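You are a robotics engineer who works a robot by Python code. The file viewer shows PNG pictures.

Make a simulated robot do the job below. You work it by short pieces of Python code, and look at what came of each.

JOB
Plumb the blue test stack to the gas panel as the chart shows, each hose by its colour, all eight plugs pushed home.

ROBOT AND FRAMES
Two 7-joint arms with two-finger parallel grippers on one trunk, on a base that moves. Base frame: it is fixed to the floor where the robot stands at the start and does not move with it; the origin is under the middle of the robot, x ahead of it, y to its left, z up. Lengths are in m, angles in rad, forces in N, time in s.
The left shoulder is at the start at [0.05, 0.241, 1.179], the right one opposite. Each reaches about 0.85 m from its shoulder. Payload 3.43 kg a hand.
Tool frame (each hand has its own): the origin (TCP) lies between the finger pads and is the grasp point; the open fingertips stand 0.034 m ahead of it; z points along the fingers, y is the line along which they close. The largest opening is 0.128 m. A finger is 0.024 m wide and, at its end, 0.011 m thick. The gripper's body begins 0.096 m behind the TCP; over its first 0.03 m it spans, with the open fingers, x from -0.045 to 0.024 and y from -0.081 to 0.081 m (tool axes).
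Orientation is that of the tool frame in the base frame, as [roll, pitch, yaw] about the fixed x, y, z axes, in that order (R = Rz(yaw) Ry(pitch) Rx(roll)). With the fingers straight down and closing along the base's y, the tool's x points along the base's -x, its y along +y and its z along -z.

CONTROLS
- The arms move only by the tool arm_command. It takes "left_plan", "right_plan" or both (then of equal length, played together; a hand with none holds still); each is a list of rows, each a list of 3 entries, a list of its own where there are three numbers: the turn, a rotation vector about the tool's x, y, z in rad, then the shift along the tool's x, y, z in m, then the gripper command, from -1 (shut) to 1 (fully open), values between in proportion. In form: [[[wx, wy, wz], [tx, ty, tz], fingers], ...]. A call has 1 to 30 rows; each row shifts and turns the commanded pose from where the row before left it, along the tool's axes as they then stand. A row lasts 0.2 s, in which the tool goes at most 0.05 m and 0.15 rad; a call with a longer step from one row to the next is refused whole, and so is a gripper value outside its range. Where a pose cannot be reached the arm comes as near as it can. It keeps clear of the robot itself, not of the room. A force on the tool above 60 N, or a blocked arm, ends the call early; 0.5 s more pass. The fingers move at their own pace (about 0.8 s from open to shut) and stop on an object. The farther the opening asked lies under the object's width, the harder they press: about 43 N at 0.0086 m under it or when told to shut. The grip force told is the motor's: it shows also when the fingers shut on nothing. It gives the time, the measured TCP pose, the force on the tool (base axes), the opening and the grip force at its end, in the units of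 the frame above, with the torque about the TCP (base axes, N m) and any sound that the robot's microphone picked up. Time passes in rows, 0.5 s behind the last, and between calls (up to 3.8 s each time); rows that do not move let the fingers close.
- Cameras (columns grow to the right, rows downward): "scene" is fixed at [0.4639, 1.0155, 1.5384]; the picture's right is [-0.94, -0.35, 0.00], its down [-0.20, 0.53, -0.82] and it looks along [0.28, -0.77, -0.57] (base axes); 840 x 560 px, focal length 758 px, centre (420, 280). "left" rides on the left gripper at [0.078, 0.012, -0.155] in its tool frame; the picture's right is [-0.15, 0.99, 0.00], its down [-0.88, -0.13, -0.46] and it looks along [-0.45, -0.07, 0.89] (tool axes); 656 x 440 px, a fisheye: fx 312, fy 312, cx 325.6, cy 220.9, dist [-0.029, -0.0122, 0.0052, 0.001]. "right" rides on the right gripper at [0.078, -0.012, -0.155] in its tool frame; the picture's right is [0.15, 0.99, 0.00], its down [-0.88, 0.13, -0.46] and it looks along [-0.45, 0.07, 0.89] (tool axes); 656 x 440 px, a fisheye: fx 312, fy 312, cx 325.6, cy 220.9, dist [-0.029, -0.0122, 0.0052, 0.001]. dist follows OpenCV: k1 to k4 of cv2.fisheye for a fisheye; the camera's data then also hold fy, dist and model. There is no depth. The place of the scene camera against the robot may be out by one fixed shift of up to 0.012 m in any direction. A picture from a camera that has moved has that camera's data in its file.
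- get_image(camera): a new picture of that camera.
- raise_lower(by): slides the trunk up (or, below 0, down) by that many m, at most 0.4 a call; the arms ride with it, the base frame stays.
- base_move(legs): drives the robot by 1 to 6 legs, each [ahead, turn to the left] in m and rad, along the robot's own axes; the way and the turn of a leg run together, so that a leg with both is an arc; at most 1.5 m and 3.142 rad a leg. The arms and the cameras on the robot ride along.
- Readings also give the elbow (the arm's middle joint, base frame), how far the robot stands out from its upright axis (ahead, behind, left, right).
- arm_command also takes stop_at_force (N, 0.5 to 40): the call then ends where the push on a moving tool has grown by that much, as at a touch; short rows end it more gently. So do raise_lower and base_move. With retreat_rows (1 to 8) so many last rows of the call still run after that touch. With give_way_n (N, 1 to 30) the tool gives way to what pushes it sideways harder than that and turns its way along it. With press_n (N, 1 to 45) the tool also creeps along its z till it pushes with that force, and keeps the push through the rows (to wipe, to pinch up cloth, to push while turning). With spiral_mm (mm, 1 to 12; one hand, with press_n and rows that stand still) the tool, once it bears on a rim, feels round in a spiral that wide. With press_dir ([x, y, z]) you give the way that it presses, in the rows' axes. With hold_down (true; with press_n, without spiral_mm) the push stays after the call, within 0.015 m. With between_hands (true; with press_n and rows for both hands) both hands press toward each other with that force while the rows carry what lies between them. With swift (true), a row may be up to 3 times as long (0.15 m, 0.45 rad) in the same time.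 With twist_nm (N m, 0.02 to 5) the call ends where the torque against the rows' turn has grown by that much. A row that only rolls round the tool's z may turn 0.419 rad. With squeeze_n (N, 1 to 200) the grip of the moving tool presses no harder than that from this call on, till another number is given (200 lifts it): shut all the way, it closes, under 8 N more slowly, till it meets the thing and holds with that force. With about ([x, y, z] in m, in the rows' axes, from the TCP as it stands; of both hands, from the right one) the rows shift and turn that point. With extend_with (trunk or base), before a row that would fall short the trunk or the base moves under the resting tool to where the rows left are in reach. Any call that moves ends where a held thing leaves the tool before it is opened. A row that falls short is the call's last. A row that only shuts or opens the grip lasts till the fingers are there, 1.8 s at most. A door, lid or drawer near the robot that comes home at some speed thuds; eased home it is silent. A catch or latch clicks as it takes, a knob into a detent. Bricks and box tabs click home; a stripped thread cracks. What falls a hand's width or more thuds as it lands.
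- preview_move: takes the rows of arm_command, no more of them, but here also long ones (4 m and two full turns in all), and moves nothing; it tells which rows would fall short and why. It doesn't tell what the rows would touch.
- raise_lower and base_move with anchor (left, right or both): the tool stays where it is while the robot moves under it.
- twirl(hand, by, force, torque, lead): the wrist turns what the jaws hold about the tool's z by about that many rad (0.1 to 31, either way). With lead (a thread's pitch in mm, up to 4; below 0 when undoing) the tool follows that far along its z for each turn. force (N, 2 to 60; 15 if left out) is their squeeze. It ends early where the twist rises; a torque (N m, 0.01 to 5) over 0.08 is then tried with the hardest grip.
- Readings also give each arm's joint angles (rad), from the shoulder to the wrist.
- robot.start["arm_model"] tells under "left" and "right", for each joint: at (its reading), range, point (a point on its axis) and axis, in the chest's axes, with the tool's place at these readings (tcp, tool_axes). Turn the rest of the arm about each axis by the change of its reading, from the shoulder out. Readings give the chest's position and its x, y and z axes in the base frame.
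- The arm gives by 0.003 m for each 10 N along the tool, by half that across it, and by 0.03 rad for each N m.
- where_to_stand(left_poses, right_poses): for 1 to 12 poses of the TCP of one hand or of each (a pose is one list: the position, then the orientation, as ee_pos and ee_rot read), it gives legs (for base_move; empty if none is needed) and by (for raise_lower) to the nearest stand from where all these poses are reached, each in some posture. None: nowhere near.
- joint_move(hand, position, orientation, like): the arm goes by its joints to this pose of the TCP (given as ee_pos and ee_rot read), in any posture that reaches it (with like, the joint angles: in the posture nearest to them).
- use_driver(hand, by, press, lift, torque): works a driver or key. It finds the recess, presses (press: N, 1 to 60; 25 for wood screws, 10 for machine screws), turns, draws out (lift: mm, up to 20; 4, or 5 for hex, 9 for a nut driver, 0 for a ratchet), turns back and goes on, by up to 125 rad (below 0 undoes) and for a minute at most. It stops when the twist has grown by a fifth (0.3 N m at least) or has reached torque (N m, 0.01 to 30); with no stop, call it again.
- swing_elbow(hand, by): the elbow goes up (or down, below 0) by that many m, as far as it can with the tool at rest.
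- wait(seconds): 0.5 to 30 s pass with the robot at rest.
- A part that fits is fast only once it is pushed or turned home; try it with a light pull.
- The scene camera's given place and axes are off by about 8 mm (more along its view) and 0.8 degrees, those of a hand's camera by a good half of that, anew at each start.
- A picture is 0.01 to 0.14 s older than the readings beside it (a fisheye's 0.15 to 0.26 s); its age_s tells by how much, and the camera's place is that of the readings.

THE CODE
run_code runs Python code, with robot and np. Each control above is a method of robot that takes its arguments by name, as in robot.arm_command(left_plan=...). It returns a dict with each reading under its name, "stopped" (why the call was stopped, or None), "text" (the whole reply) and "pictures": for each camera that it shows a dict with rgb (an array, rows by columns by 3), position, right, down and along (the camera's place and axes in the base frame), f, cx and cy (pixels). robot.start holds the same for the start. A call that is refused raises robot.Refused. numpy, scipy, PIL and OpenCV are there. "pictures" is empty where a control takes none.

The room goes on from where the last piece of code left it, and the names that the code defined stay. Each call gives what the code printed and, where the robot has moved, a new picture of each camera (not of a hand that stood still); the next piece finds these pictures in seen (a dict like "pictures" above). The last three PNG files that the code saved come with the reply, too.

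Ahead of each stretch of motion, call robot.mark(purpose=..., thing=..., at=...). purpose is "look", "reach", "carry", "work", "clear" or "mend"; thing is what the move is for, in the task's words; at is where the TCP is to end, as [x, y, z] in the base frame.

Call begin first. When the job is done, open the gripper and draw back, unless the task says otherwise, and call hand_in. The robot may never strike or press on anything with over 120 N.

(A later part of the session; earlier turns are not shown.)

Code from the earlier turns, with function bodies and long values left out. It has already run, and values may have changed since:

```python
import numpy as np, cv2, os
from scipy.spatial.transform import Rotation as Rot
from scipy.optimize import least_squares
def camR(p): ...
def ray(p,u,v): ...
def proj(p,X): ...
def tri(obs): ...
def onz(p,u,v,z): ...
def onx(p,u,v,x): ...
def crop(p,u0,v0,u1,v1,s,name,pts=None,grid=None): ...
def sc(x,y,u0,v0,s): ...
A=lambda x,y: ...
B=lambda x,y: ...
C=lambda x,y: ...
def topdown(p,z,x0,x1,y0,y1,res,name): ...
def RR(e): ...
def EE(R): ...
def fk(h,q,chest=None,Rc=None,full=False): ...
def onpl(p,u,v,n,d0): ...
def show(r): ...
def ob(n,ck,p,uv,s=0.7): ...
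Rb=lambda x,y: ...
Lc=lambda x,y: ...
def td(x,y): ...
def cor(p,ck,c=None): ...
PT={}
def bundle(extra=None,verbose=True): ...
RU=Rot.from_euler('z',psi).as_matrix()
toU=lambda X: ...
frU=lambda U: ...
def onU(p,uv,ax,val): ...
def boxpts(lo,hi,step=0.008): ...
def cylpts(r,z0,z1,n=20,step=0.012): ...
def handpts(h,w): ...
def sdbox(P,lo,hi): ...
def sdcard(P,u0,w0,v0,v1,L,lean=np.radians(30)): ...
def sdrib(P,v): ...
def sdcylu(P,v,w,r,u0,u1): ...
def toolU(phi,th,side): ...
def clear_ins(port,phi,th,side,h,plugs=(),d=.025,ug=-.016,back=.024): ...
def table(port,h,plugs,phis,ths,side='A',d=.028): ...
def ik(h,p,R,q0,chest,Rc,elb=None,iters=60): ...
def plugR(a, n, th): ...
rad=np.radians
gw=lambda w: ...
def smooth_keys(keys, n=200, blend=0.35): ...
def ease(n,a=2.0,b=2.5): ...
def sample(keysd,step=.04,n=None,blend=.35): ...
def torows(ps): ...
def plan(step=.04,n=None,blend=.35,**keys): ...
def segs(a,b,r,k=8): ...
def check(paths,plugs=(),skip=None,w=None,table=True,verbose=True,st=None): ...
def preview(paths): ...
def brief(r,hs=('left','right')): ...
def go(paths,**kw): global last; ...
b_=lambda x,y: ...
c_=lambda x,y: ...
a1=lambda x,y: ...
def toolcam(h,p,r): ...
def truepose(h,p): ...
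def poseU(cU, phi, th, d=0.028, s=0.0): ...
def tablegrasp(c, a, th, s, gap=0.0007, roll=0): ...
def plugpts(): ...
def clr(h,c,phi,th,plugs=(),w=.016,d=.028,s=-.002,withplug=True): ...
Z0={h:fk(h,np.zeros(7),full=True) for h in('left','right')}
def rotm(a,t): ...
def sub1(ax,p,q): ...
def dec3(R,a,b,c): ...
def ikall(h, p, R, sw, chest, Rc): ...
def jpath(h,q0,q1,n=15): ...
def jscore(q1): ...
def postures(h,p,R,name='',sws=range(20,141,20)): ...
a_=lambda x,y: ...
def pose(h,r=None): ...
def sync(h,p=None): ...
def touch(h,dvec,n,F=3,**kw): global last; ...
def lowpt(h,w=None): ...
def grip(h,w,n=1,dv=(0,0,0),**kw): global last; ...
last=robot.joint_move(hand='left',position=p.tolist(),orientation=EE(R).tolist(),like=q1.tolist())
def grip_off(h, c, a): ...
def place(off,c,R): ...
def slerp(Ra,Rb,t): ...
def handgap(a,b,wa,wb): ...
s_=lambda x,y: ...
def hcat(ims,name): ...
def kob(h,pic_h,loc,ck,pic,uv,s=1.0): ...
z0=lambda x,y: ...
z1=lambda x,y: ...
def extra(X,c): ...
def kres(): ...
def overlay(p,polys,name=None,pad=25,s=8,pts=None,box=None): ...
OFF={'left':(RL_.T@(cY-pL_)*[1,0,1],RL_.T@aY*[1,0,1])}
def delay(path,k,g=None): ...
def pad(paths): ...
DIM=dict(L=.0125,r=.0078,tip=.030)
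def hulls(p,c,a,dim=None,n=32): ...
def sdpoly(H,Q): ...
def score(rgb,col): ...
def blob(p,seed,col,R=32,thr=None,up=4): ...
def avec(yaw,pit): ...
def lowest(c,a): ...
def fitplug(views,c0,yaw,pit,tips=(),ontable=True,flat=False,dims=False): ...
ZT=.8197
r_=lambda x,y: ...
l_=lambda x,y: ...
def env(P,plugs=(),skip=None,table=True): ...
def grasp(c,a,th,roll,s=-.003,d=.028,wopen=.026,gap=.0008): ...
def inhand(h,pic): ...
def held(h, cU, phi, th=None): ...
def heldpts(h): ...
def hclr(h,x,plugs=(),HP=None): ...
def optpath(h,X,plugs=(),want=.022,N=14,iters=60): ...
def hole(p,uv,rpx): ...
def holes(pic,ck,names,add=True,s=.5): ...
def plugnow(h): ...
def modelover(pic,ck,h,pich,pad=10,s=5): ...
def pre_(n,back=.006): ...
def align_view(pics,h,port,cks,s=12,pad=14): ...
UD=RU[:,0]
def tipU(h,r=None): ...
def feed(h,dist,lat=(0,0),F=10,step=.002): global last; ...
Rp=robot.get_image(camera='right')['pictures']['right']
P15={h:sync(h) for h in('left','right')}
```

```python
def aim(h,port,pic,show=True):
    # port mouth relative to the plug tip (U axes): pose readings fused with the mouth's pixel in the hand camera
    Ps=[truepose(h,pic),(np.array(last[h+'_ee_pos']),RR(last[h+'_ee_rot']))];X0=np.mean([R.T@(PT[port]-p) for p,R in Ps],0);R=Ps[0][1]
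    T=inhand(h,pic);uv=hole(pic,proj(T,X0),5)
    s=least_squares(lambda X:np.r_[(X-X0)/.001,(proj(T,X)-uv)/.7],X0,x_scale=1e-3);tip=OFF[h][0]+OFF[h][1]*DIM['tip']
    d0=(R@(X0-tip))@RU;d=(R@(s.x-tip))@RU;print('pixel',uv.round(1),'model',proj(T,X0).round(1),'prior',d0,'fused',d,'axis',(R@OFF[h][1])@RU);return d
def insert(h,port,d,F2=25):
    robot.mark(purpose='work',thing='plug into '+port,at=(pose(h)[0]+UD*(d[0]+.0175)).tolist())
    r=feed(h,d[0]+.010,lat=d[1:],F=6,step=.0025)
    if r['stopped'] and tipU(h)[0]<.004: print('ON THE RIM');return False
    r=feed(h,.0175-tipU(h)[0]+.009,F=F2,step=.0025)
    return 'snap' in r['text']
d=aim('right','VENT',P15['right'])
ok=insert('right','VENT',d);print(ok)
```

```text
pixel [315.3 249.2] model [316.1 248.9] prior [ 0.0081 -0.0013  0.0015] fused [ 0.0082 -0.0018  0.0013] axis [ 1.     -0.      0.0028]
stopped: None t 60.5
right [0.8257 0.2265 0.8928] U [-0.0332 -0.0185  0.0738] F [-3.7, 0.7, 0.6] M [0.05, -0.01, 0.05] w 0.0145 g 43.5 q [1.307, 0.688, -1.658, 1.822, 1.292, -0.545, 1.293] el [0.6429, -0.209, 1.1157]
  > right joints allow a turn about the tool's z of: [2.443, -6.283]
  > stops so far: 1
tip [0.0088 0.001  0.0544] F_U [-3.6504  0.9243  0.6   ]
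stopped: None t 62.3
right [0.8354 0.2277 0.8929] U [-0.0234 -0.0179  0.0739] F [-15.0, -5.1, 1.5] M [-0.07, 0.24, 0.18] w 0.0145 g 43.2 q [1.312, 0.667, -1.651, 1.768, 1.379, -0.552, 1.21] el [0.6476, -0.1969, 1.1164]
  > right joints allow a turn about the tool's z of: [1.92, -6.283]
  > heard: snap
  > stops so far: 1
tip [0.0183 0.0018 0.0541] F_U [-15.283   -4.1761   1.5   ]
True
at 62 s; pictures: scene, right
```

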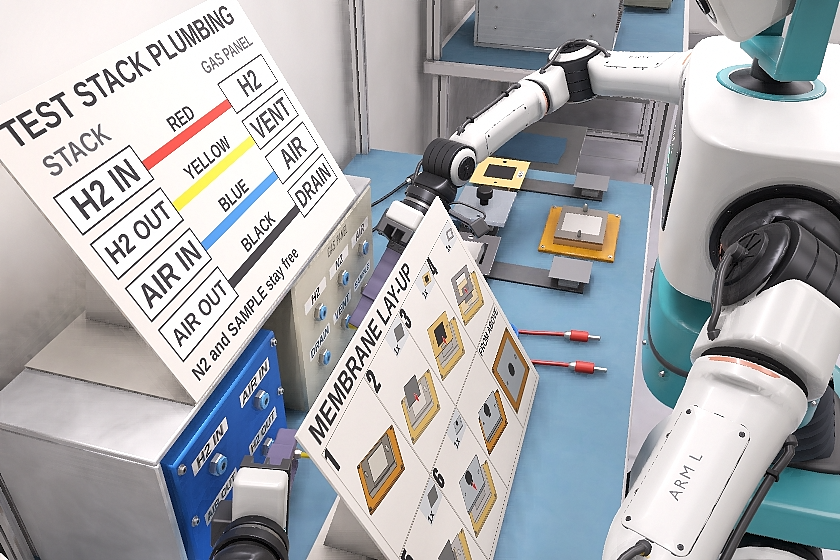

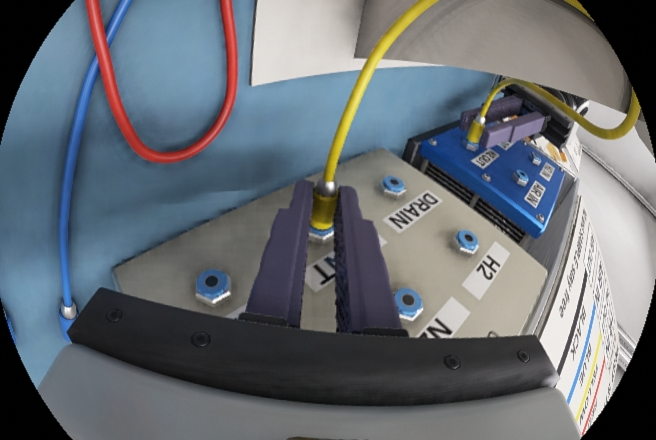

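```python
def pulltest(h,port,wopen=.027):
    u0=tipU(h)[0];F=-(np.array(last[h+'_contact_force'])@RU)[0]
    robot.mark(purpose='work',thing='plug in %s, light pull'%port,at=pose(h)[0].tolist())
    r=feed(h,-(F+6.5)/1850,F=min(F+9,40),step=.003);Fp=(np.array(r[h+'_contact_force'])@RU)[0]
    ok=Fp>3.5 and tipU(h)[0]>u0-.003;print('holds' if ok else 'NOT SURE',Fp,tipU(h)[0]-u0)
    if ok:
        robot.mark(purpose='clear',thing='plug in '+port,at=pose(h)[0].tolist());grip(h,wopen)
    return ok
pulltest('right','VENT')
```

```text
stopped: None t 63.4
right [0.8349 0.228  0.8925] U [-0.0239 -0.0176  0.0735] F [3.7, 1.2, -0.4] M [-0.07, 0.02, 0.04] w 0.0145 g 43.0 q [1.306, 0.675, -1.649, 1.792, 1.314, -0.546, 1.265] el [0.6454, -0.2036, 1.1104]
  > right joints allow a turn about the tool's z of: [1.92, -6.283]
  > stops so far: 1
tip [0.0182 0.0018 0.0543] F_U [ 3.7663  0.9722 -0.4   ]
holds 3.766272896547629 -5.7353268620052855e-05
stopped: None t 64.2
right [0.8328 0.2284 0.8932] U [-0.026  -0.017   0.0742] F [0.3, 0.5, 0.2] M [-0.02, 0.01, 0.0] w 0.0273 g 0.1 q [1.304, 0.675, -1.649, 1.799, 1.302, -0.548, 1.278] el [0.6475, -0.2005, 1.1137]
  > right joints allow a turn about the tool's z of: [1.92, -6.283]
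  > stops so far: 1
at 64 s; pictures: scene, right
```

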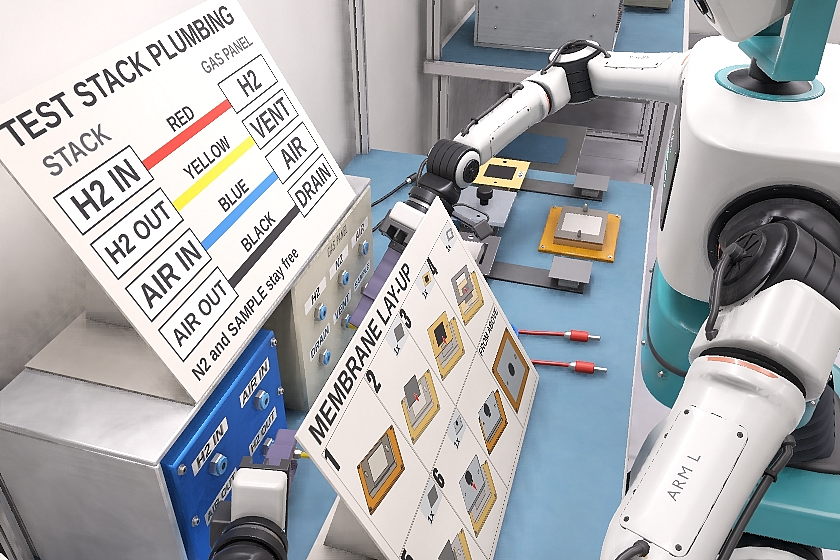

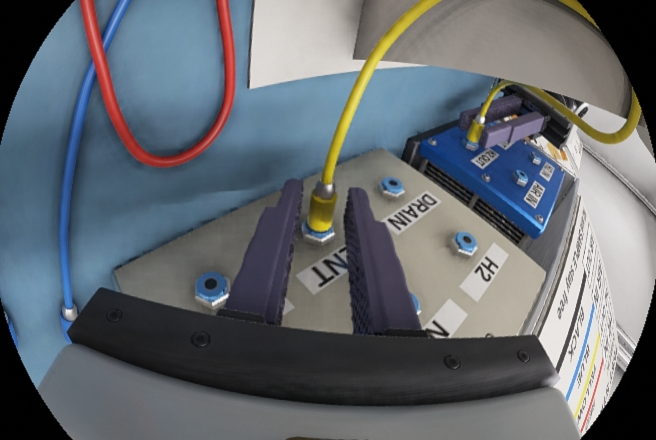

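```python
DONE=['H2OUT','VENT']
sync('left');sync('right');chest=np.array(last['chest position']);Rc=np.array(last['chest axes']).T;print(chest)
aK1=np.array([-.285,-.9585,0]);aK2=np.array([-.34,-.94,0])
def yawR(yaw,phi,th): return RU@rotm([0,0,1],rad(yaw))@toolU(rad(phi),rad(th),'A')
for roll in(8,10,12):
    for sg in(1,-1):
        p,R=tablegrasp(PT['blk1'],aK1,6,-.039,roll=sg*roll);W=p-R[:,2]*.236;print(sg*roll,np.linalg.norm(W-(chest+Rc@Z0['right'][2][1])),R[:,2])
for yaw,pr,pl in((45,-25,55),(35,-35,45)):
    c=frU([.015,-.27,.32]);Rr_=yawR(yaw,pr,6);Rl_=yawR(yaw,pl,15);a=RU@rotm([0,0,1],rad(yaw))[:,0]
    prr=c-a*.039-Rr_[:,2]*.030;pll=c-a*.003-Rl_[:,2]*.028
    postures('right',prr,Rr_,'R ho %d'%yaw,sws=(60,90,120));postures('left',pll,Rl_,'L ho',sws=(80,110,130));print(handgap((pll,Rl_),(prr,Rr_),.032,.006))
postures('right',*grasp(PT['blk2'],aK2,15,0),'K2',sws=(60,90,120))
```

```text
[0.3311 0.2034 1.1806]
8 0.5848599752402537 [ 0.1029 -0.1396 -0.9848]
-8 0.6578512453028564 [-0.1625 -0.0607 -0.9848]
10 0.5758497587915627 [ 0.1357 -0.1494 -0.9794]
-10 0.6671246031762498 [-0.1953 -0.051  -0.9794]
12 0.5669130643769656 [ 0.1684 -0.1591 -0.9728]
-12 0.6764311835168447 [-0.228  -0.0413 -0.9728]
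-- R ho 45
60 el [ 0.66 -0.18  1.24] clr 0.158 
90 el [ 0.65 -0.19  1.28] clr 0.158 
120 el [ 0.63 -0.17  1.33] clr 0.158 [ 2.13  0.49 -2.25  0.64  2.58 -1.95 -0.63] | [ 2.13  0.49 -2.25  0.64 -0.56  1.95  2.51]
-- L ho
80 el [0.67 0.35 1.2 ] clr 0.068 [ 1.65 -0.35 -1.28  1.19  0.69 -1.35  2.46] | [ 1.65 -0.35 -1.28  1.19 -2.45  1.35 -0.68]
110 el [0.65 0.36 1.29] clr 0.115 [ 1.96 -0.32 -1.62  1.19  1.05 -1.12  2.66] | [ 1.96 -0.32 -1.62  1.19 -2.09  1.12 -0.48]
130 el [0.62 0.35 1.34] clr 0.151 [ 2.16 -0.35 -1.85  1.19  1.3  -0.94  2.75] | [ 2.16 -0.35 -1.85  1.19 -1.85  0.94 -0.39]
0.005268153174679838
-- R ho 35
60 el [ 0.66 -0.19  1.23] clr 0.158 
90 el [ 0.64 -0.2   1.27] clr 0.158 
120 el [ 0.63 -0.18  1.31] clr 0.158 [ 2.09  0.54 -2.27  0.6   2.74 -1.97 -0.48] | [ 2.09  0.54 -2.27  0.6  -0.4   1.97  2.67]
-- L ho
80 el [0.66 0.36 1.23] clr 0.076 [ 1.72 -0.34 -1.24  1.05  0.97 -1.31  2.13] | [ 1.72 -0.34 -1.24  1.05 -2.18  1.31 -1.01]
110 el [0.64 0.37 1.3 ] clr 0.116 [ 1.99 -0.3  -1.61  1.05  1.38 -1.07  2.24] | [ 1.99 -0.3  -1.61  1.05 -1.76  1.07 -0.9 ]
130 el [0.62 0.36 1.35] clr 0.146 [ 2.17 -0.33 -1.86  1.05  1.67 -0.89  2.25] | [ 2.17 -0.33 -1.86  1.05 -1.47  0.89 -0.89]
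0.005268153174679903
-- K2
60 el [ 0.63 -0.21  1.08] clr 0.134 [ 1.15  0.63 -0.87  0.73  0.78 -1.69  1.93] | [ 1.15  0.63 -0.87  0.73 -2.36  1.69 -1.22]
90 el [ 0.64 -0.22  1.13] clr 0.157 [ 1.36  0.7  -1.5   0.73  1.27 -1.53  2.02] | [ 1.36  0.7  -1.5   0.73 -1.87  1.53 -1.12]
120 el [ 0.65 -0.21  1.19] clr 0.158 [ 1.59  0.65 -2.13  0.73  1.76 -1.34  2.04] | [ 1.59  0.65 -2.13  0.73 -1.38  1.34 -1.11]
at 64 s; pictures: none, as the robot has not moved
```

```python
def hoposes(cU,yaw,pr,pl,thr):
    c=frU(cU);Rr_=yawR(yaw,pr,thr);Rl_=yawR(yaw,pl,15);a=RU@rotm([0,0,1],rad(yaw))[:,0]
    return (c-a*.039-Rr_[:,2]*.030,Rr_),(c-a*.003-Rl_[:,2]*.028,Rl_)
hoR,hoL=hoposes([.02,-.235,.305],22,-50,32,6)
postures('right',*hoR,'R',sws=(60,90,120));postures('left',*hoL,'L',sws=(90,110,130))
pgK,RgK=tablegrasp(PT['blk1'],aK1,6,-.039,roll=10)
pR_,RR_=pose('right');pL_,RL_=pose('left')
g1=gw(.027)
kR=[(pR_-RR_[:,2]*.06,RR_,g1),(frU([-.035,-.24,.18]),slerp(RR_,RgK,.25),g1),(frU([.04,-.42,.16]),slerp(RR_,RgK,.75),g1),(pgK-RgK[:,2]*.05,RgK,gw(.03))]
kL=[(pL_-RL_[:,2]*.018-UD*.003,RL_,g1),(*held('left',[-.036,.285,.10],65,10),g1),(*held('left',[-.042,.285,.16],53,5),g1),(*held('left',[-.04,.26,.24],40,6),g1),(*held('left',[-.04,.16,.31],30,10),gw(.035)),(*held('left',[-.04,.03,.33],28,14),gw(.04))]
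paths=plan(step=.028,right=kR,left=kL,blend=.45);check(paths,plugs=DONE,table=False);preview(paths)
```

```text
-0.28 -1.36  0.92  1.4  -1.3   1.71] | [ 1.85 -0.28 -1.36  0.92 -1.74  1.3  -1.43]
110 el [0.65 0.38 1.31] clr 0.100 [ 2.   -0.27 -1.64  0.92  1.71 -1.15  1.71] | [ 2.   -0.27 -1.64  0.92 -1.43  1.15 -1.43]
130 el [0.62 0.37 1.35] clr 0.122 [ 2.16 -0.3  -1.91  0.92  2.05 -1.    1.66] | [ 2.16 -0.3  -1.91  0.92 -1.09  1.   -1.48]
r 0 [-0.026 -0.018  0.076] body 0.017 ports fing 0.004 plugs arm 0.063 unit e 0.000 [ 1.31  0.68 -1.65  1.8   1.31 -0.55  1.28]
r 1 [-0.03  -0.026  0.083] body 0.027 ports fing 0.004 plugs arm 0.070 unit e 0.000 [ 1.32  0.71 -1.64  1.83  1.32 -0.56  1.27]
r 2 [-0.037 -0.043  0.1  ] body 0.037 unit fing 0.022 plugs arm 0.087 unit e 0.000 [ 1.35  0.78 -1.63  1.9   1.36 -0.58  1.25]
r 3 [-0.043 -0.064  0.116] body 0.041 unit fing 0.026 ports arm 0.108 unit e 0.000 [ 1.38  0.85 -1.62  1.95  1.4  -0.61  1.24]
r 4 [-0.043 -0.088  0.126] body 0.043 unit fing 0.023 ports arm 0.127 unit e 0.000 [ 1.4   0.92 -1.61  1.99  1.43 -0.64  1.27]
r 5 [-0.042 -0.114  0.136] body 0.053 unit fing 0.015 ports arm 0.146 unit e 0.000 [ 1.43  0.99 -1.6   2.02  1.46 -0.67  1.29]
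r 6 [-0.04  -0.141  0.145] body 0.073 unit fing 0.021 ports arm 0.165 unit e 0.000 [ 1.45  1.05 -1.59  2.03  1.49 -0.71  1.32]
r 7 [-0.039 -0.167  0.154] body 0.087 unit fing 0.021 unit arm 0.184 unit e 0.000 [ 1.48  1.11 -1.58  2.04  1.52 -0.75  1.33]
r 8 [-0.037 -0.191  0.162] body 0.103 unit fing 0.033 unit arm 0.202 unit e 0.000 [ 1.5   1.16 -1.57  2.04  1.55 -0.8   1.35]
r 9 [-0.034 -0.214  0.168] body 0.116 unit fing 0.052 unit arm 0.217 unit e 0.000 [ 1.52  1.2  -1.56  2.03  1.56 -0.84  1.38]
r 10 [-0.03  -0.236  0.172] body 0.126 unit fing 0.068 unit arm 0.229 unit e 0.000 [ 1.54  1.23 -1.56  2.02  1.57 -0.88  1.42]
r 11 [-0.026 -0.256  0.175] body 0.134 unit fing 0.087 unit arm 0.238 rack e 0.000 [ 1.56  1.24 -1.55  2.    1.57 -0.92  1.46]
r 12 [-0.02  -0.274  0.175] body 0.139 rack fing 0.101 rack arm 0.242 rack e 0.000 [ 1.57  1.25 -1.55  1.97  1.56 -0.96  1.51]
r 13 [-0.014 -0.291  0.174] body 0.140 rack fing 0.101 rack arm 0.244 rack e 0.000 [ 1.58  1.25 -1.56  1.94  1.55 -0.99  1.57]
r 14 [-0.007 -0.306  0.173] body 0.141 rack fing 0.102 rack arm 0.245 rack e 0.000 [ 1.59  1.24 -1.56  1.9   1.53 -1.03  1.62]
r 15 [-0.001 -0.322  0.171] body 0.142 rack fing 0.102 rack arm 0.246 rack e 0.000 [ 1.6   1.22 -1.57  1.86  1.51 -1.07  1.68]
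r 16 [ 0.006 -0.338  0.169] body 0.144 rack fing 0.103 rack arm 0.248 rack e 0.000 [ 1.61  1.21 -1.57  1.82  1.5  -1.1   1.73]
r 17 [ 0.012 -0.354  0.167] body 0.145 rack fing 0.105 rack arm 0.249 rack e 0.000 [ 1.62  1.19 -1.58  1.77  1.49 -1.14  1.78]
r 18 [ 0.019 -0.37   0.166] body 0.147 rack fing 0.107 rack arm 0.251 rack e 0.000 [ 1.62  1.17 -1.58  1.72  1.48 -1.18  1.82]
r 19 [ 0.026 -0.385  0.164] body 0.149 rack fing 0.109 rack arm 0.251 rack e 0.000 [ 1.63  1.15 -1.59  1.66  1.48 -1.21  1.86]
r 20 [ 0.032 -0.4    0.16 ] body 0.149 rack fing 0.110 rack arm 0.250 rack e 0.000 [ 1.63  1.12 -1.6   1.59  1.47 -1.25  1.9 ]
r 21 [ 0.038 -0.415  0.154] body 0.147 rack fing 0.109 rack arm 0.247 wall e 0.000 [ 1.63  1.09 -1.61  1.52  1.46 -1.27  1.94]
r 22 [ 0.045 -0.428  0.147] body 0.143 rack fing 0.108 rack arm 0.233 wall e 0.000 [ 1.63  1.05 -1.62  1.45  1.45 -1.29  1.97]
r 23 [ 0.051 -0.441  0.137] body 0.139 rack fing 0.106 rack arm 0.220 wall e 0.000 [ 1.62  1.01 -1.64  1.37  1.44 -1.31  2.01]
r 24 [ 0.056 -0.452  0.125] body 0.133 rack fing 0.102 rack arm 0.205 wall e 0.000 [ 1.6   0.97 -1.65  1.28  1.44 -1.32  2.04]
r 25 [ 0.062 -0.464  0.112] body 0.128 rack fing 0.100 rack arm 0.191 wall e 0.000 [ 1.58  0.92 -1.66  1.18  1.44 -1.33  2.06]
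r 26 [ 0.068 -0.475  0.099] body 0.123 rack fing 0.099 rack arm 0.175 wall e 0.000 [ 1.56  0.86 -1.67  1.07  1.45 -1.34  2.08]
r 27 [ 0.072 -0.482  0.091] body 0.120 wall fing 0.100 rack arm 0.165 wall e 0.000 [ 1.55  0.82 -1.68  0.98  1.45 -1.35  2.09]
r 28 [ 0.073 -0.485  0.088] body 0.118 wall fing 0.101 rack arm 0.162 wall e 0.000 [ 1.54  0.8  -1.68  0.94  1.45 -1.35  2.09]
right min body 0.017 fing 0.004 arm 0.063 ikerr 0.0000 end q [ 1.54  0.8  -1.68  0.94  1.45 -1.35  2.09] elbow [ 0.6317 -0.2333  1.1719]
l 0 [-0.024  0.272  0.064] body 0.013 ports fing 0.004 ports arm 0.031 card e 0.000 [ 0.55  1.05 -0.78  1.25  2.55 -1.16 -0.27]
l 1 [-0.027  0.278  0.066] body 0.017 table fing 0.004 plugs arm 0.037 card e 0.000 [ 0.54  1.06 -0.78  1.25  2.56 -1.17 -0.28]
l 2 [-0.033  0.29   0.074] body 0.023 left fing 0.009 plugs arm 0.047 card e 0.000 [ 0.55  1.1  -0.77  1.25  2.56 -1.2  -0.27]
l 3 [-0.038  0.299  0.09 ] body 0.025 card fing 0.020 plugs arm 0.054 card e 0.000 [ 0.59  1.14 -0.79  1.28  2.52 -1.24 -0.22]
l 4 [-0.042  0.305  0.106] body 0.023 card fing 0.027 ports arm 0.059 card e 0.000 [ 0.64  1.17 -0.8   1.3   2.48 -1.28 -0.16]
l 5 [-0.044  0.309  0.122] body 0.021 card fing 0.029 ports arm 0.059 card e 0.000 [ 0.7   1.2  -0.81  1.33  2.43 -1.31 -0.1 ]
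l 6 [-0.045  0.308  0.139] body 0.020 card fing 0.032 ports arm 0.054 card e 0.000 [ 0.76  1.21 -0.81  1.37  2.38 -1.33 -0.03]
l 7 [-0.046  0.308  0.155] body 0.021 card fing 0.033 ports arm 0.050 card e 0.000 [ 0.82  1.22 -0.82  1.4   2.32 -1.37  0.05]
l 8 [-0.047  0.306  0.172] body 0.022 card fing 0.036 ports arm 0.050 card e 0.000 [ 0.89  1.23 -0.83  1.43  2.27 -1.4   0.12]
l 9 [-0.047  0.302  0.189] body 0.022 card fing 0.044 unit arm 0.054 card e 0.000 [ 0.95  1.22 -0.83  1.46  2.22 -1.43  0.2 ]
l 10 [-0.047  0.297  0.206] body 0.032 card fing 0.043 unit arm 0.062 card e 0.000 [ 1.01  1.22 -0.83  1.5   2.17 -1.46  0.28]
l 11 [-0.047  0.291  0.224] body 0.035 card fing 0.042 unit arm 0.073 card e 0.000 [ 1.07  1.21 -0.83  1.53  2.12 -1.49  0.36]
l 12 [-0.046  0.283  0.241] body 0.035 card fing 0.042 unit arm 0.083 card e 0.000 [ 1.13  1.19 -0.83  1.56  2.07 -1.52  0.44]
l 13 [-0.046  0.274  0.256] body 0.037 card fing 0.042 unit arm 0.092 card e 0.000 [ 1.19  1.17 -0.83  1.59  2.03 -1.55  0.51]
l 14 [-0.046  0.262  0.27 ] body 0.045 card fing 0.044 unit arm 0.088 ribs e 0.000 [ 1.24  1.14 -0.84  1.62  1.99 -1.57  0.58]
l 15 [-0.046  0.248  0.282] body 0.056 card fing 0.049 unit arm 0.079 ribs e 0.000 [ 1.29  1.11 -0.84  1.65  1.96 -1.59  0.65]
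l 16 [-0.047  0.233  0.292] body 0.066 card fing 0.055 pchart arm 0.070 ribs e 0.000 [ 1.33  1.07 -0.85  1.68  1.93 -1.6   0.72]
l 17 [-0.047  0.217  0.303] body 0.077 card fing 0.059 card arm 0.063 ribs e 0.000 [ 1.38  1.03 -0.86  1.7   1.9  -1.62  0.79]
l 18 [-0.047  0.201  0.313] body 0.088 card fing 0.061 card arm 0.059 ribs e 0.000 [ 1.42  0.99 -0.87  1.72  1.87 -1.63  0.85]
l 19 [-0.048  0.185  0.321] body 0.097 card fing 0.063 card arm 0.058 ribs e 0.000 [ 1.45  0.94 -0.89  1.73  1.85 -1.64  0.91]
l 20 [-0.048  0.168  0.329] body 0.104 ribs fing 0.065 card arm 0.059 ribs e 0.000 [ 1.49  0.9  -0.9   1.74  1.83 -1.65  0.97]
l 21 [-0.048  0.151  0.334] body 0.108 ribs fing 0.067 card arm 0.064 ribs e 0.000 [ 1.52  0.85 -0.91  1.75  1.8  -1.65  1.02]
l 22 [-0.048  0.133  0.339] body 0.115 ribs fing 0.069 card arm 0.072 ribs e 0.000 [ 1.54  0.81 -0.93  1.75  1.78 -1.64  1.07]
l 23 [-0.049  0.115  0.342] body 0.120 card fing 0.071 card arm 0.077 ribs e 0.000 [ 1.56  0.76 -0.94  1.76  1.76 -1.64  1.12]
l 24 [-0.049  0.096  0.345] body 0.122 ribs fing 0.072 card arm 0.080 ribs e 0.000 [ 1.58  0.72 -0.96  1.76  1.73 -1.63  1.16]
l 25 [-0.049  0.077  0.348] body 0.118 ribs fing 0.073 card arm 0.081 ribs e 0.000 [ 1.6   0.67 -0.98  1.76  1.71 -1.62  1.21]
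l 26 [-0.049  0.059  0.351] body 0.111 ribs fing 0.075 card arm 0.081 ribs e 0.000 [ 1.62  0.62 -0.99  1.75  1.68 -1.62  1.25]
l 27 [-0.05   0.047  0.353] body 0.107 ribs fing 0.076 card arm 0.081 ribs e 0.000 [ 1.63  0.59 -1.    1.74  1.67 -1.61  1.27]
l 28 [-0.05   0.042  0.353] body 0.105 ribs fing 0.076 card arm 0.080 ribs e 0.000 [ 1.63  0.58 -1.01  1.74  1.66 -1.61  1.28]
left min body 0.013 fing 0.004 arm 0.031 ikerr 0.0000 end q [ 1.63  0.58 -1.01  1.74  1.66 -1.61  1.28] elbow [0.6297 0.6141 1.2083]
28 rows: every row is in reach
at 64 s; pictures: scene
```

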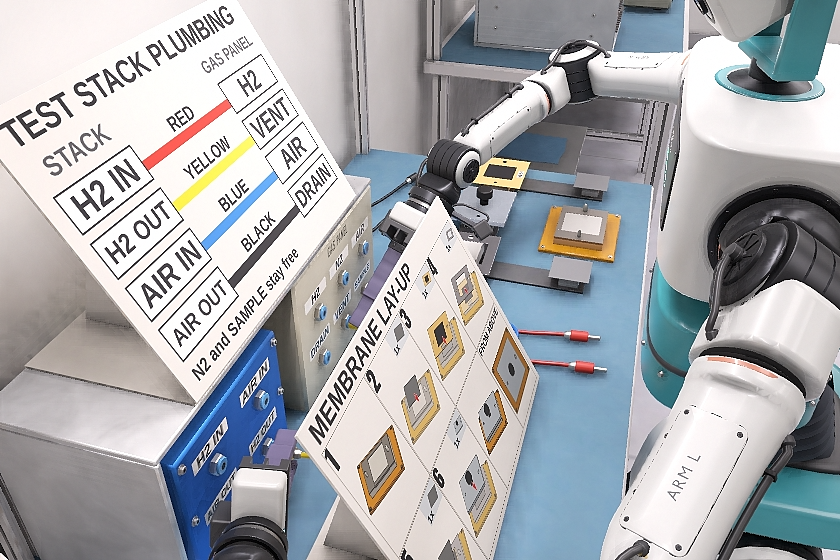

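```python
robot.mark(purpose='reach',thing='black hose',at=kR[-1][0].tolist())
r=go(paths)
```

```text
stopped: None t 70.5
right [ 0.9601 -0.2318  0.9058] U [ 0.073  -0.4842  0.0868] F [-0.5, 0.5, -0.3] M [-0.01, 0.01, 0.0] w 0.0291 g 0.1 q [1.532, 0.796, -1.667, 0.93, 1.45, -1.353, 2.075] el [0.6302, -0.2352, 1.1728]
left [0.8032 0.2872 1.1728] U [-0.0519  0.0434  0.3538] F [0.8, -1.1, 0.1] M [-0.02, 0.01, 0.01] w 0.0393 g 0.1 q [1.62, 0.579, -0.99, 1.747, 1.665, -1.62, 1.276] el [0.6294, 0.6136, 1.2064]
  > left joints allow a turn about the tool's z of: [4.189, -1.745]
  > right joints allow a turn about the tool's z of: [0.873, -5.061]
  > stops so far: 1
right err [-0.0003  0.0011 -0.0014] [0.003 0.005 0.004]
left err [-0.0023  0.0009  0.0005] [-0.006  0.003 -0.009]
at 71 s; pictures: scene, right, left
```

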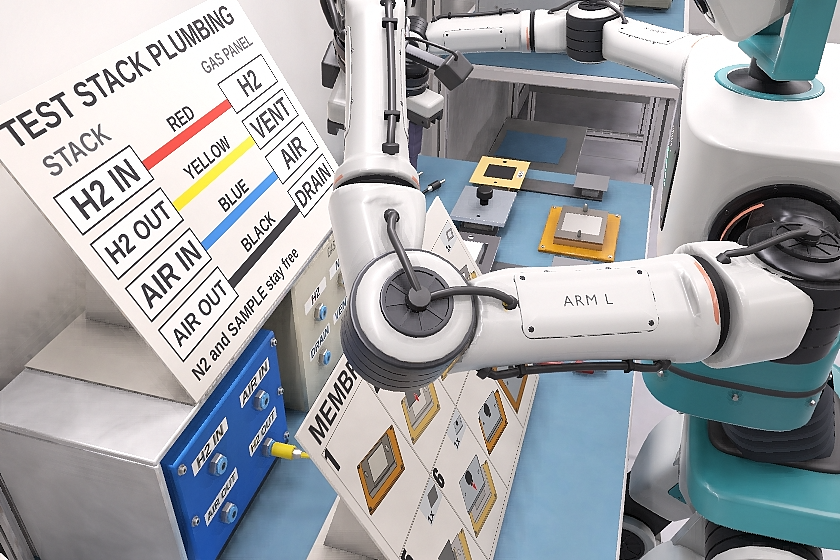

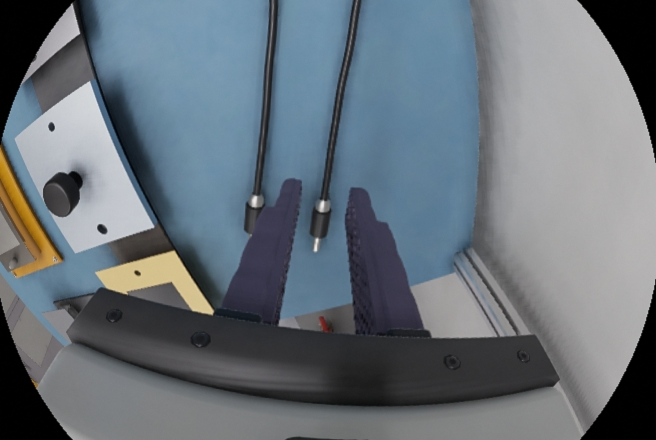

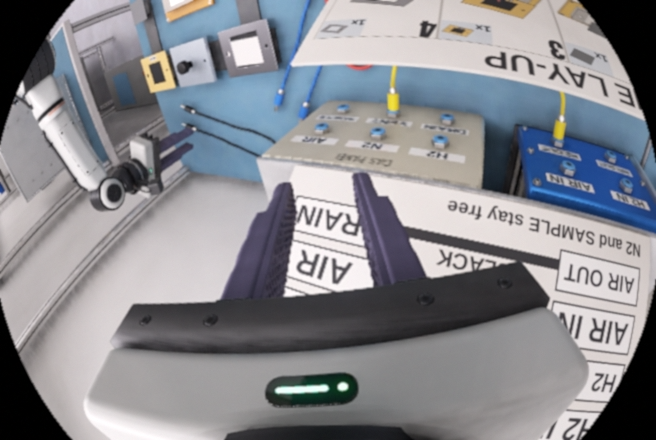

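```python
P16=dict(seen);sync('right',P16['right']);sync('left',P16['left']);R16=cor(P16['right'],'right')
cK1,aK1,_=fitplug([(R16,blob(R16,(321,222),'black'))],PT['blk1'],np.arctan2(aK1[1],aK1[0]),0,tips=[(R16,(315.8,249.5),None,1.)],flat=True)
tube=[onz(R16,*q,ZT+.0065) for q in((325.5,190),(328,170),(331.5,150))];print([ (RgK.T@(t-pgK)).round(4) for t in tube])
hcat([overlay(R16,hulls(R16,cK1,aK1),pad=50,s=6,pts=[(325.5,190),(328,170),(331.5,150)])],'a.png')
```

```text
c [ 0.9609 -0.285   0.8277] U [ 0.0706 -0.5373  0.0087] yaw -105.8 pitch 0.1 dims [0.0125 0.0078 0.03  ] cost 5.2 sd [0.0002 0.0006 0.0006 0.0161 0.0103]
[array([-0.0128,  0.002 ,  0.0344]), array([0.0045, 0.0013, 0.0325]), array([0.021 , 0.0014, 0.0308])]
box 258 100 6
at 71 s; pictures: a.png
```

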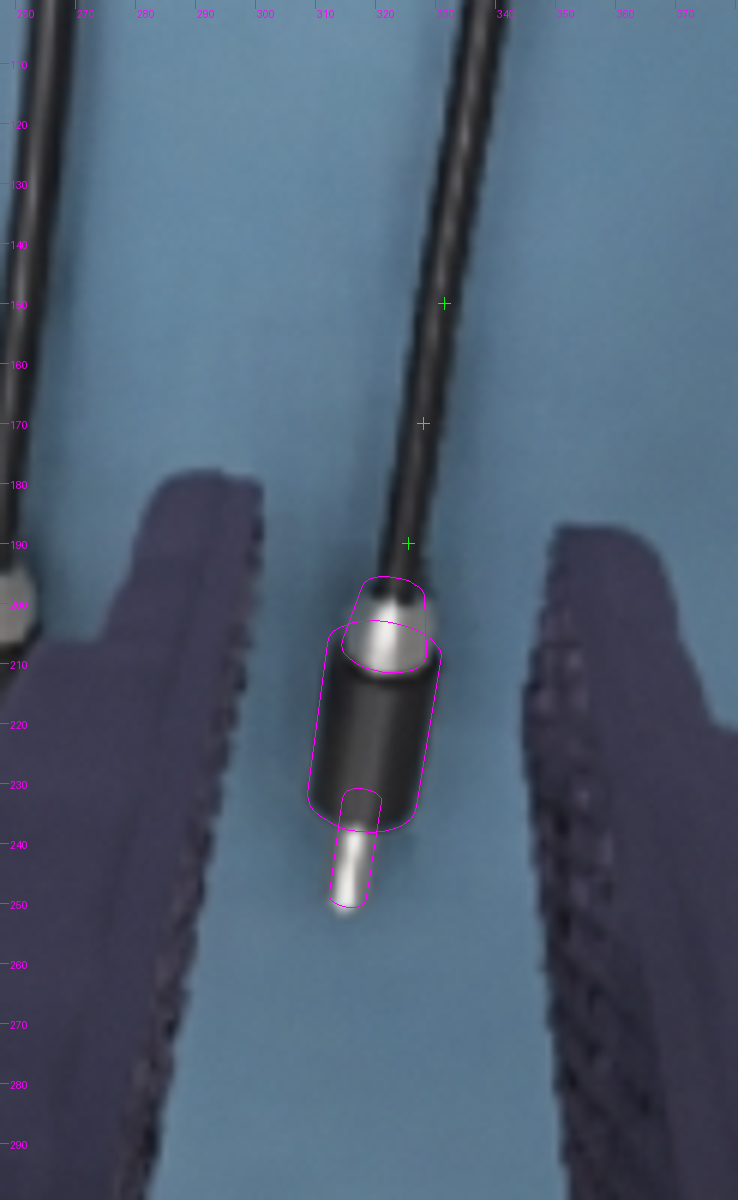

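```python
pgK,RgK=tablegrasp(cK1,aK1,6,-.038,roll=10)
robot.mark(purpose='reach',thing='black hose',at=pgK.tolist())
r=go(plan(step=.02,right=[(pgK-RgK[:,2]*.003,RgK,gw(.018))]))
r=touch('right',RgK[:,2]*.008,6,2.5);print(lowpt('right'))
r=grip('right',0,dv=RgK[:,2]*.0005,squeeze_n=22)
R17=sync('right');pR_,RR_=pose('right');print(RR_.T@(cK1-pR_),RR_.T@aK1)
```

```text
stopped: None t 72.4
right [ 0.9684 -0.2408  0.8616] U [ 0.0808 -0.4936  0.0426] F [0.0, 0.1, -0.1] M [-0.02, -0.01, 0.01] w 0.018 g 0.1 q [1.436, 0.747, -1.649, 0.815, 1.442, -1.258, 2.014] el [0.6406, -0.2213, 1.145]
  > right joints allow a turn about the tool's z of: [0.873, -4.887]
  > stops so far: 1
right err [0.0019 0.0026 0.0004] [-0.003 -0.    -0.002]
stopped: stopped in row 4 (right hand): the force on the tool changed by as much as was asked; the commanded pose now lies on the row's line, as far along as the tool got t 73.8
right [ 0.9677 -0.2433  0.8589] U [ 0.0799 -0.4961  0.0399] F [0.1, 0.0, 0.2] M [0.04, -0.01, -0.01] w 0.0181 g 0.0 q [1.429, 0.742, -1.648, 0.801, 1.443, -1.255, 2.007] el [0.6407, -0.2195, 1.1458]
  > right joints allow a turn about the tool's z of: [0.873, -4.887]
  > stops so far: 1
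  > stopped in row 4 (right hand): the force on the tool changed by as much as was asked; the commanded pose now lies on the row's line, as far along as the tool got
0.8213685459675963
stopped: None t 74.9
right [ 0.9679 -0.2419  0.8574] U [ 0.0802 -0.4947  0.0384] F [-0.5, -0.3, 0.5] M [0.0, -0.01, -0.03] w 0.0054 g 20.6 q [1.428, 0.742, -1.646, 0.801, 1.442, -1.253, 2.007] el [0.6407, -0.2195, 1.1458]
  > right joints allow a turn about the tool's z of: [0.873, -4.887]
  > stops so far: 1
[-0.0379 -0.0001  0.0346] [-0.9946  0.0046  0.1032]
at 75 s; pictures: scene, right
```

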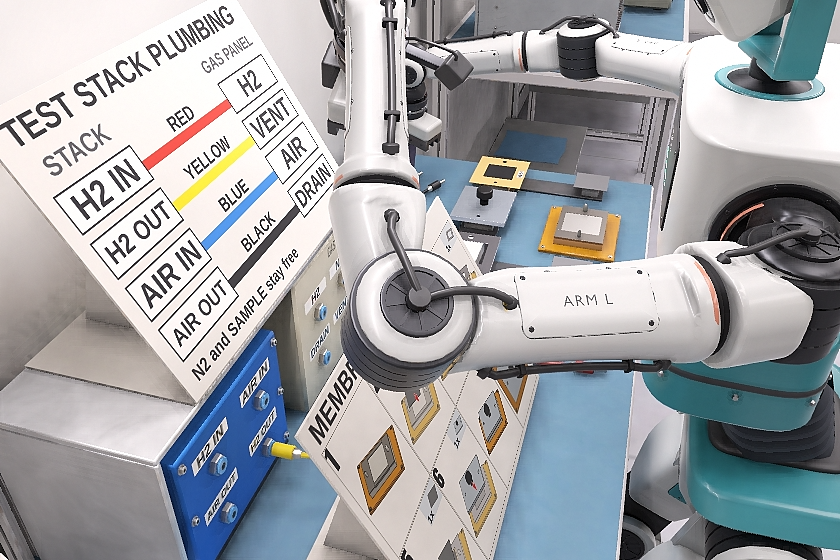

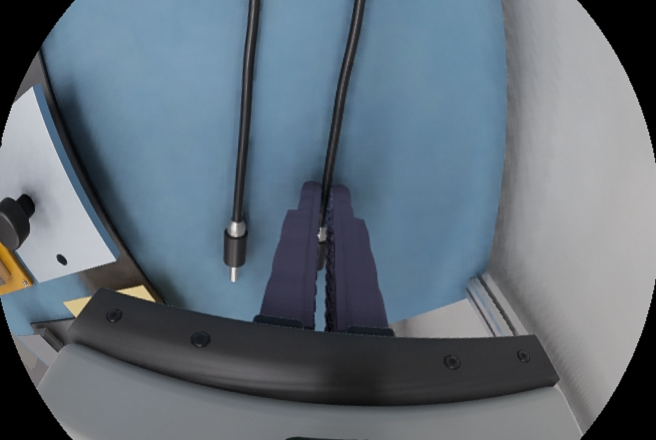

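```python
offK=RR_.T@(cK1-pR_)*[1,0,1];axK=RR_.T@aK1*[1,0,1]
HOc=frU([.02,-.235,.305]);RhR=hoR[1];phR=HOc-RhR@offK
def Rk(yaw,phi): return yawR(yaw,phi,6)
print(np.degrees(Rot.from_matrix(Rk(-109.3,10).T@RR_).as_rotvec()),np.degrees(Rot.from_matrix(Rk(-109.3,-10).T@RR_).as_rotvec()))
kR=[(pR_+[-.012,.012,.09],slerp(RR_,Rk(-60,-20),.2),-1),(frU([.045,-.38,.24]),Rk(-55,-22),-1),(phR,RhR,-1)]
kL=[(hoL[0]-hoL[1][:,2]*.075,hoL[1],gw(.04))]
paths=plan(step=.03,right=kR,left=kL,blend=.45);check(paths,w=.006,table=False);preview(paths)
print([round(handgap(a,b,.04,.006),3) for a,b in zip(paths['left'],paths['right'])][::3])
```

```text
.125 wall fing 0.116 rack arm 0.175 wall e 0.000 [ 1.55  0.86 -1.63  1.03  1.43 -1.34  1.97]
r 4 [ 0.068 -0.48   0.127] body 0.132 wall fing 0.123 rack arm 0.184 wall e 0.000 [ 1.59  0.9  -1.62  1.1   1.44 -1.37  1.93]
r 5 [ 0.065 -0.47   0.143] body 0.138 wall fing 0.130 rack arm 0.193 wall e 0.000 [ 1.61  0.93 -1.61  1.17  1.44 -1.38  1.89]
r 6 [ 0.063 -0.459  0.156] body 0.146 wall fing 0.136 rack arm 0.201 wall e 0.000 [ 1.63  0.96 -1.6   1.23  1.45 -1.38  1.84]
r 7 [ 0.06  -0.447  0.168] body 0.150 wall fing 0.142 rack arm 0.210 wall e 0.000 [ 1.65  0.98 -1.59  1.29  1.46 -1.38  1.79]
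r 8 [ 0.057 -0.436  0.18 ] body 0.154 wall fing 0.149 rack arm 0.218 wall e 0.000 [ 1.66  1.   -1.57  1.34  1.48 -1.38  1.73]
r 9 [ 0.055 -0.424  0.193] body 0.158 wall fing 0.156 rack arm 0.225 wall e 0.000 [ 1.68  1.01 -1.56  1.38  1.5  -1.38  1.67]
r 10 [ 0.052 -0.413  0.204] body 0.163 wall fing 0.163 rack arm 0.231 wall e 0.000 [ 1.69  1.03 -1.54  1.41  1.52 -1.38  1.6 ]
r 11 [ 0.049 -0.403  0.215] body 0.168 wall fing 0.167 rack arm 0.237 wall e 0.000 [ 1.7   1.04 -1.52  1.44  1.55 -1.38  1.53]
r 12 [ 0.047 -0.393  0.225] body 0.173 wall fing 0.172 rack arm 0.242 wall e 0.000 [ 1.7   1.05 -1.5   1.45  1.59 -1.38  1.46]
r 13 [ 0.044 -0.383  0.234] body 0.178 wall fing 0.177 rack arm 0.246 wall e 0.000 [ 1.71  1.06 -1.48  1.46  1.63 -1.38  1.38]
r 14 [ 0.041 -0.375  0.243] body 0.184 wall fing 0.183 rack arm 0.248 wall e 0.000 [ 1.71  1.06 -1.47  1.46  1.67 -1.38  1.29]
r 15 [ 0.037 -0.366  0.25 ] body 0.189 wall fing 0.188 rack arm 0.250 wall e 0.000 [ 1.71  1.07 -1.45  1.46  1.72 -1.39  1.21]
r 16 [ 0.034 -0.359  0.256] body 0.194 wall fing 0.189 unit arm 0.250 wall e 0.000 [ 1.7   1.07 -1.43  1.45  1.77 -1.39  1.12]
r 17 [ 0.031 -0.352  0.262] body 0.199 wall fing 0.181 unit arm 0.249 wall e 0.000 [ 1.69  1.07 -1.41  1.43  1.83 -1.4   1.02]
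r 18 [ 0.027 -0.345  0.267] body 0.204 wall fing 0.174 unit arm 0.246 wall e 0.000 [ 1.68  1.06 -1.39  1.4   1.89 -1.42  0.93]
r 19 [ 0.024 -0.339  0.273] body 0.209 wall fing 0.168 unit arm 0.243 wall e 0.000 [ 1.67  1.06 -1.37  1.37  1.94 -1.44  0.84]
r 20 [ 0.021 -0.332  0.278] body 0.212 wall fing 0.162 unit arm 0.239 wall e 0.000 [ 1.67  1.04 -1.35  1.34  1.99 -1.47  0.75]
r 21 [ 0.017 -0.325  0.283] body 0.212 wall fing 0.157 unit arm 0.234 wall e 0.000 [ 1.66  1.03 -1.34  1.3   2.04 -1.5   0.67]
r 22 [ 0.014 -0.318  0.288] body 0.212 wall fing 0.152 unit arm 0.228 wall e 0.000 [ 1.65  1.01 -1.32  1.27  2.09 -1.54  0.58]
r 23 [ 0.01  -0.312  0.294] body 0.213 wall fing 0.148 unit arm 0.221 wall e 0.000 [ 1.64  0.98 -1.3   1.22  2.13 -1.58  0.5 ]
r 24 [ 0.007 -0.305  0.299] body 0.213 wall fing 0.146 unit arm 0.214 wall e 0.000 [ 1.64  0.95 -1.29  1.18  2.17 -1.62  0.43]
r 25 [ 0.004 -0.298  0.304] body 0.213 wall fing 0.143 unit arm 0.205 wall e 0.000 [ 1.63  0.92 -1.28  1.13  2.2  -1.67  0.35]
r 26 [ 0.    -0.291  0.309] body 0.206 wall fing 0.140 unit arm 0.197 wall e 0.000 [ 1.63  0.89 -1.27  1.08  2.23 -1.72  0.28]
r 27 [-0.003 -0.285  0.315] body 0.195 wall fing 0.138 unit arm 0.188 wall e 0.000 [ 1.63  0.85 -1.25  1.03  2.26 -1.77  0.21]
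r 28 [-0.007 -0.278  0.32 ] body 0.184 wall fing 0.137 unit arm 0.179 wall e 0.000 [ 1.63  0.81 -1.25  0.97  2.28 -1.83  0.14]
r 29 [-0.009 -0.274  0.323] body 0.176 wall fing 0.135 unit arm 0.172 wall e 0.000 [ 1.63  0.78 -1.24  0.94  2.29 -1.86  0.1 ]
r 30 [-0.01  -0.272  0.325] body 0.174 wall fing 0.135 unit arm 0.170 wall e 0.000 [ 1.63  0.77 -1.24  0.92  2.3  -1.88  0.08]
right min body 0.093 fing 0.104 arm 0.156 ikerr 0.0000 end q [ 1.63  0.77 -1.24  0.92  2.3  -1.88  0.08] elbow [ 0.6351 -0.228   1.2025]
l 0 [-0.052  0.044  0.354] body 0.105 ribs fing 0.074 card arm 0.080 ribs e 0.000 [ 1.62  0.58 -0.99  1.74  1.66 -1.62  1.27]
l 1 [-0.052  0.04   0.354] body 0.104 ribs fing 0.075 card arm 0.080 ribs e 0.000 [ 1.62  0.57 -0.99  1.74  1.66 -1.62  1.29]
l 2 [-0.051  0.033  0.355] body 0.102 ribs fing 0.076 card arm 0.079 ribs e 0.000 [ 1.63  0.55 -1.    1.74  1.65 -1.61  1.31]
l 3 [-0.05   0.024  0.357] body 0.101 ribs fing 0.078 card arm 0.079 ribs e 0.000 [ 1.64  0.53 -1.01  1.73  1.63 -1.61  1.34]
l 4 [-0.049  0.015  0.358] body 0.100 ribs fing 0.079 card arm 0.077 ribs e 0.000 [ 1.65  0.5  -1.02  1.72  1.62 -1.6   1.36]
l 5 [-0.048  0.007  0.359] body 0.099 ribs fing 0.080 card arm 0.076 ribs e 0.000 [ 1.66  0.48 -1.03  1.71  1.61 -1.6   1.39]
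l 6 [-0.047 -0.002  0.36 ] body 0.099 ribs fing 0.082 card arm 0.076 ribs e 0.000 [ 1.66  0.46 -1.04  1.7   1.59 -1.59  1.42]
l 7 [-0.046 -0.01   0.362] body 0.099 ribs fing 0.083 card arm 0.075 ribs e 0.000 [ 1.67  0.43 -1.04  1.69  1.58 -1.59  1.44]
l 8 [-0.046 -0.019  0.363] body 0.099 ribs fing 0.085 card arm 0.073 ribs e 0.000 [ 1.68  0.41 -1.05  1.68  1.57 -1.58  1.47]
l 9 [-0.045 -0.027  0.364] body 0.097 ribs fing 0.086 card arm 0.072 ribs e 0.000 [ 1.69  0.39 -1.06  1.67  1.55 -1.58  1.49]
l 10 [-0.044 -0.036  0.366] body 0.095 ribs fing 0.088 card arm 0.072 ribs e 0.000 [ 1.7   0.36 -1.07  1.65  1.54 -1.57  1.51]
l 11 [-0.043 -0.044  0.367] body 0.093 ribs fing 0.088 pchart arm 0.072 ribs e 0.000 [ 1.71  0.34 -1.08  1.64  1.53 -1.57  1.54]
l 12 [-0.042 -0.053  0.368] body 0.092 ribs fing 0.088 pchart arm 0.072 ribs e 0.000 [ 1.72  0.31 -1.09  1.62  1.51 -1.57  1.56]
l 13 [-0.041 -0.061  0.369] body 0.092 ribs fing 0.088 pchart arm 0.073 ribs e 0.000 [ 1.72  0.29 -1.09  1.6   1.5  -1.56  1.58]
l 14 [-0.04  -0.07   0.371] body 0.092 ribs fing 0.088 pchart arm 0.075 ribs e 0.000 [ 1.73  0.26 -1.1   1.59  1.49 -1.56  1.6 ]
l 15 [-0.039 -0.079  0.372] body 0.093 ribs fing 0.088 pchart arm 0.077 ribs e 0.000 [ 1.74  0.24 -1.11  1.57  1.48 -1.55  1.62]
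l 16 [-0.039 -0.087  0.373] body 0.097 ribs fing 0.088 pchart arm 0.080 ribs e 0.000 [ 1.75  0.21 -1.12  1.55  1.47 -1.55  1.64]
l 17 [-0.038 -0.096  0.374] body 0.101 ribs fing 0.088 pchart arm 0.084 ribs e 0.000 [ 1.76  0.19 -1.12  1.52  1.46 -1.55  1.66]
l 18 [-0.037 -0.104  0.376] body 0.105 ribs fing 0.088 pchart arm 0.088 ribs e 0.000 [ 1.77  0.16 -1.13  1.5   1.45 -1.54  1.68]
l 19 [-0.036 -0.113  0.377] body 0.110 ribs fing 0.089 pchart arm 0.092 ribs e 0.000 [ 1.78  0.13 -1.14  1.48  1.43 -1.54  1.69]
l 20 [-0.035 -0.121  0.378] body 0.116 ribs fing 0.090 pchart arm 0.093 ribs e 0.000 [ 1.79  0.11 -1.14  1.45  1.42 -1.54  1.71]
l 21 [-0.034 -0.13   0.379] body 0.123 ribs fing 0.093 pchart arm 0.093 ribs e 0.000 [ 1.79  0.08 -1.15  1.43  1.41 -1.53  1.73]
l 22 [-0.033 -0.138  0.381] body 0.129 ribs fing 0.096 pchart arm 0.094 ribs e 0.000 [ 1.8   0.05 -1.16  1.4   1.4  -1.53  1.74]
l 23 [-0.032 -0.147  0.382] body 0.135 ribs fing 0.099 pchart arm 0.096 ribs e 0.000 [ 1.81  0.02 -1.16  1.37  1.4  -1.53  1.75]
l 24 [-0.032 -0.156  0.383] body 0.142 ribs fing 0.103 pchart arm 0.096 ribs e 0.000 [ 1.82 -0.   -1.17  1.34  1.39 -1.52  1.77]
l 25 [-0.031 -0.164  0.384] body 0.149 ribs fing 0.108 pchart arm 0.097 ribs e 0.000 [ 1.83 -0.03 -1.17  1.31  1.38 -1.52  1.78]
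l 26 [-0.03  -0.173  0.386] body 0.157 ribs fing 0.113 pchart arm 0.099 ribs e 0.000 [ 1.84 -0.06 -1.18  1.28  1.37 -1.51  1.79]
l 27 [-0.029 -0.181  0.387] body 0.165 ribs fing 0.119 pchart arm 0.101 ribs e 0.000 [ 1.85 -0.09 -1.18  1.24  1.36 -1.51  1.8 ]
l 28 [-0.028 -0.19   0.388] body 0.171 pchart fing 0.125 pchart arm 0.103 ribs e 0.000 [ 1.86 -0.12 -1.19  1.2   1.36 -1.5   1.81]
l 29 [-0.027 -0.195  0.389] body 0.172 pchart fing 0.129 pchart arm 0.104 ribs e 0.000 [ 1.87 -0.14 -1.19  1.18  1.35 -1.5   1.81]
l 30 [-0.027 -0.197  0.389] body 0.173 pchart fing 0.130 pchart arm 0.105 ribs e 0.000 [ 1.87 -0.15 -1.19  1.17  1.35 -1.5   1.81]
left min body 0.092 fing 0.074 arm 0.072 ikerr 0.0000 end q [ 1.87 -0.15 -1.19  1.17  1.35 -1.5   1.81] elbow [0.6594 0.3946 1.2781]
30 rows: every row is in reach
[np.float64(0.407), np.float64(0.357), np.float64(0.301), np.float64(0.252), np.float64(0.225), np.float64(0.215), np.float64(0.175), np.float64(0.145), np.float64(0.108), np.float64(0.066), np.float64(0.038)]
at 75 s; pictures: scene
```

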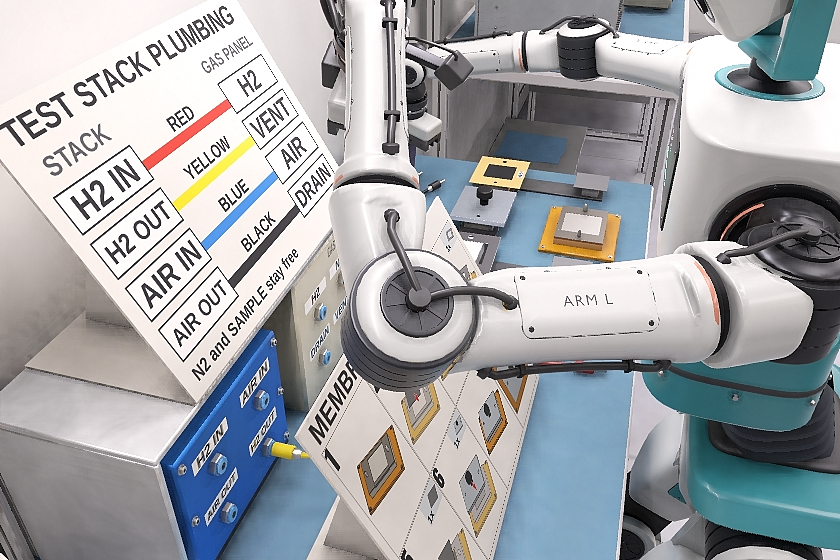

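```python
pL_,RL_=pose('left')
paths=plan(step=.033,right=[kR[0],(frU([.04,-.36,.26]),Rk(-45,-25),-1)],left=[((pL_+kL[0][0])/2,slerp(RL_,kL[0][1],.5),gw(.04))],blend=.45)
robot.mark(purpose='carry',thing='black hose, stack end, to the left hand',at=phR.tolist())
r=go(paths)
```

```text
stopped: None t 78.4
right [ 0.9189 -0.1084  1.0762] U [ 0.0394 -0.3585  0.2572] F [0.1, 0.1, -0.9] M [0.0, 0.01, 0.02] w 0.0054 g 20.1 q [1.731, 1.058, -1.449, 1.494, 1.682, -1.391, 1.244] el [0.5678, -0.2863, 1.2108]
left [0.8215 0.1671 1.1921] U [-0.041  -0.0775  0.3731] F [0.8, 0.0, -0.5] M [-0.01, -0.04, 0.03] w 0.0393 g 0.0 q [1.745, 0.236, -1.105, 1.56, 1.485, -1.562, 1.611] el [0.6655, 0.5151, 1.2416]
  > left joints allow a turn about the tool's z of: [4.538, -1.396]
  > right joints allow a turn about the tool's z of: [1.745, -4.189]
  > stops so far: 1
right err [-0.0007  0.0015 -0.0028] [ 0.002 -0.001  0.004]
left err [-0.0013 -0.0008  0.0015] [ 0.003  0.003 -0.005]
at 78 s; pictures: scene, right, left
```

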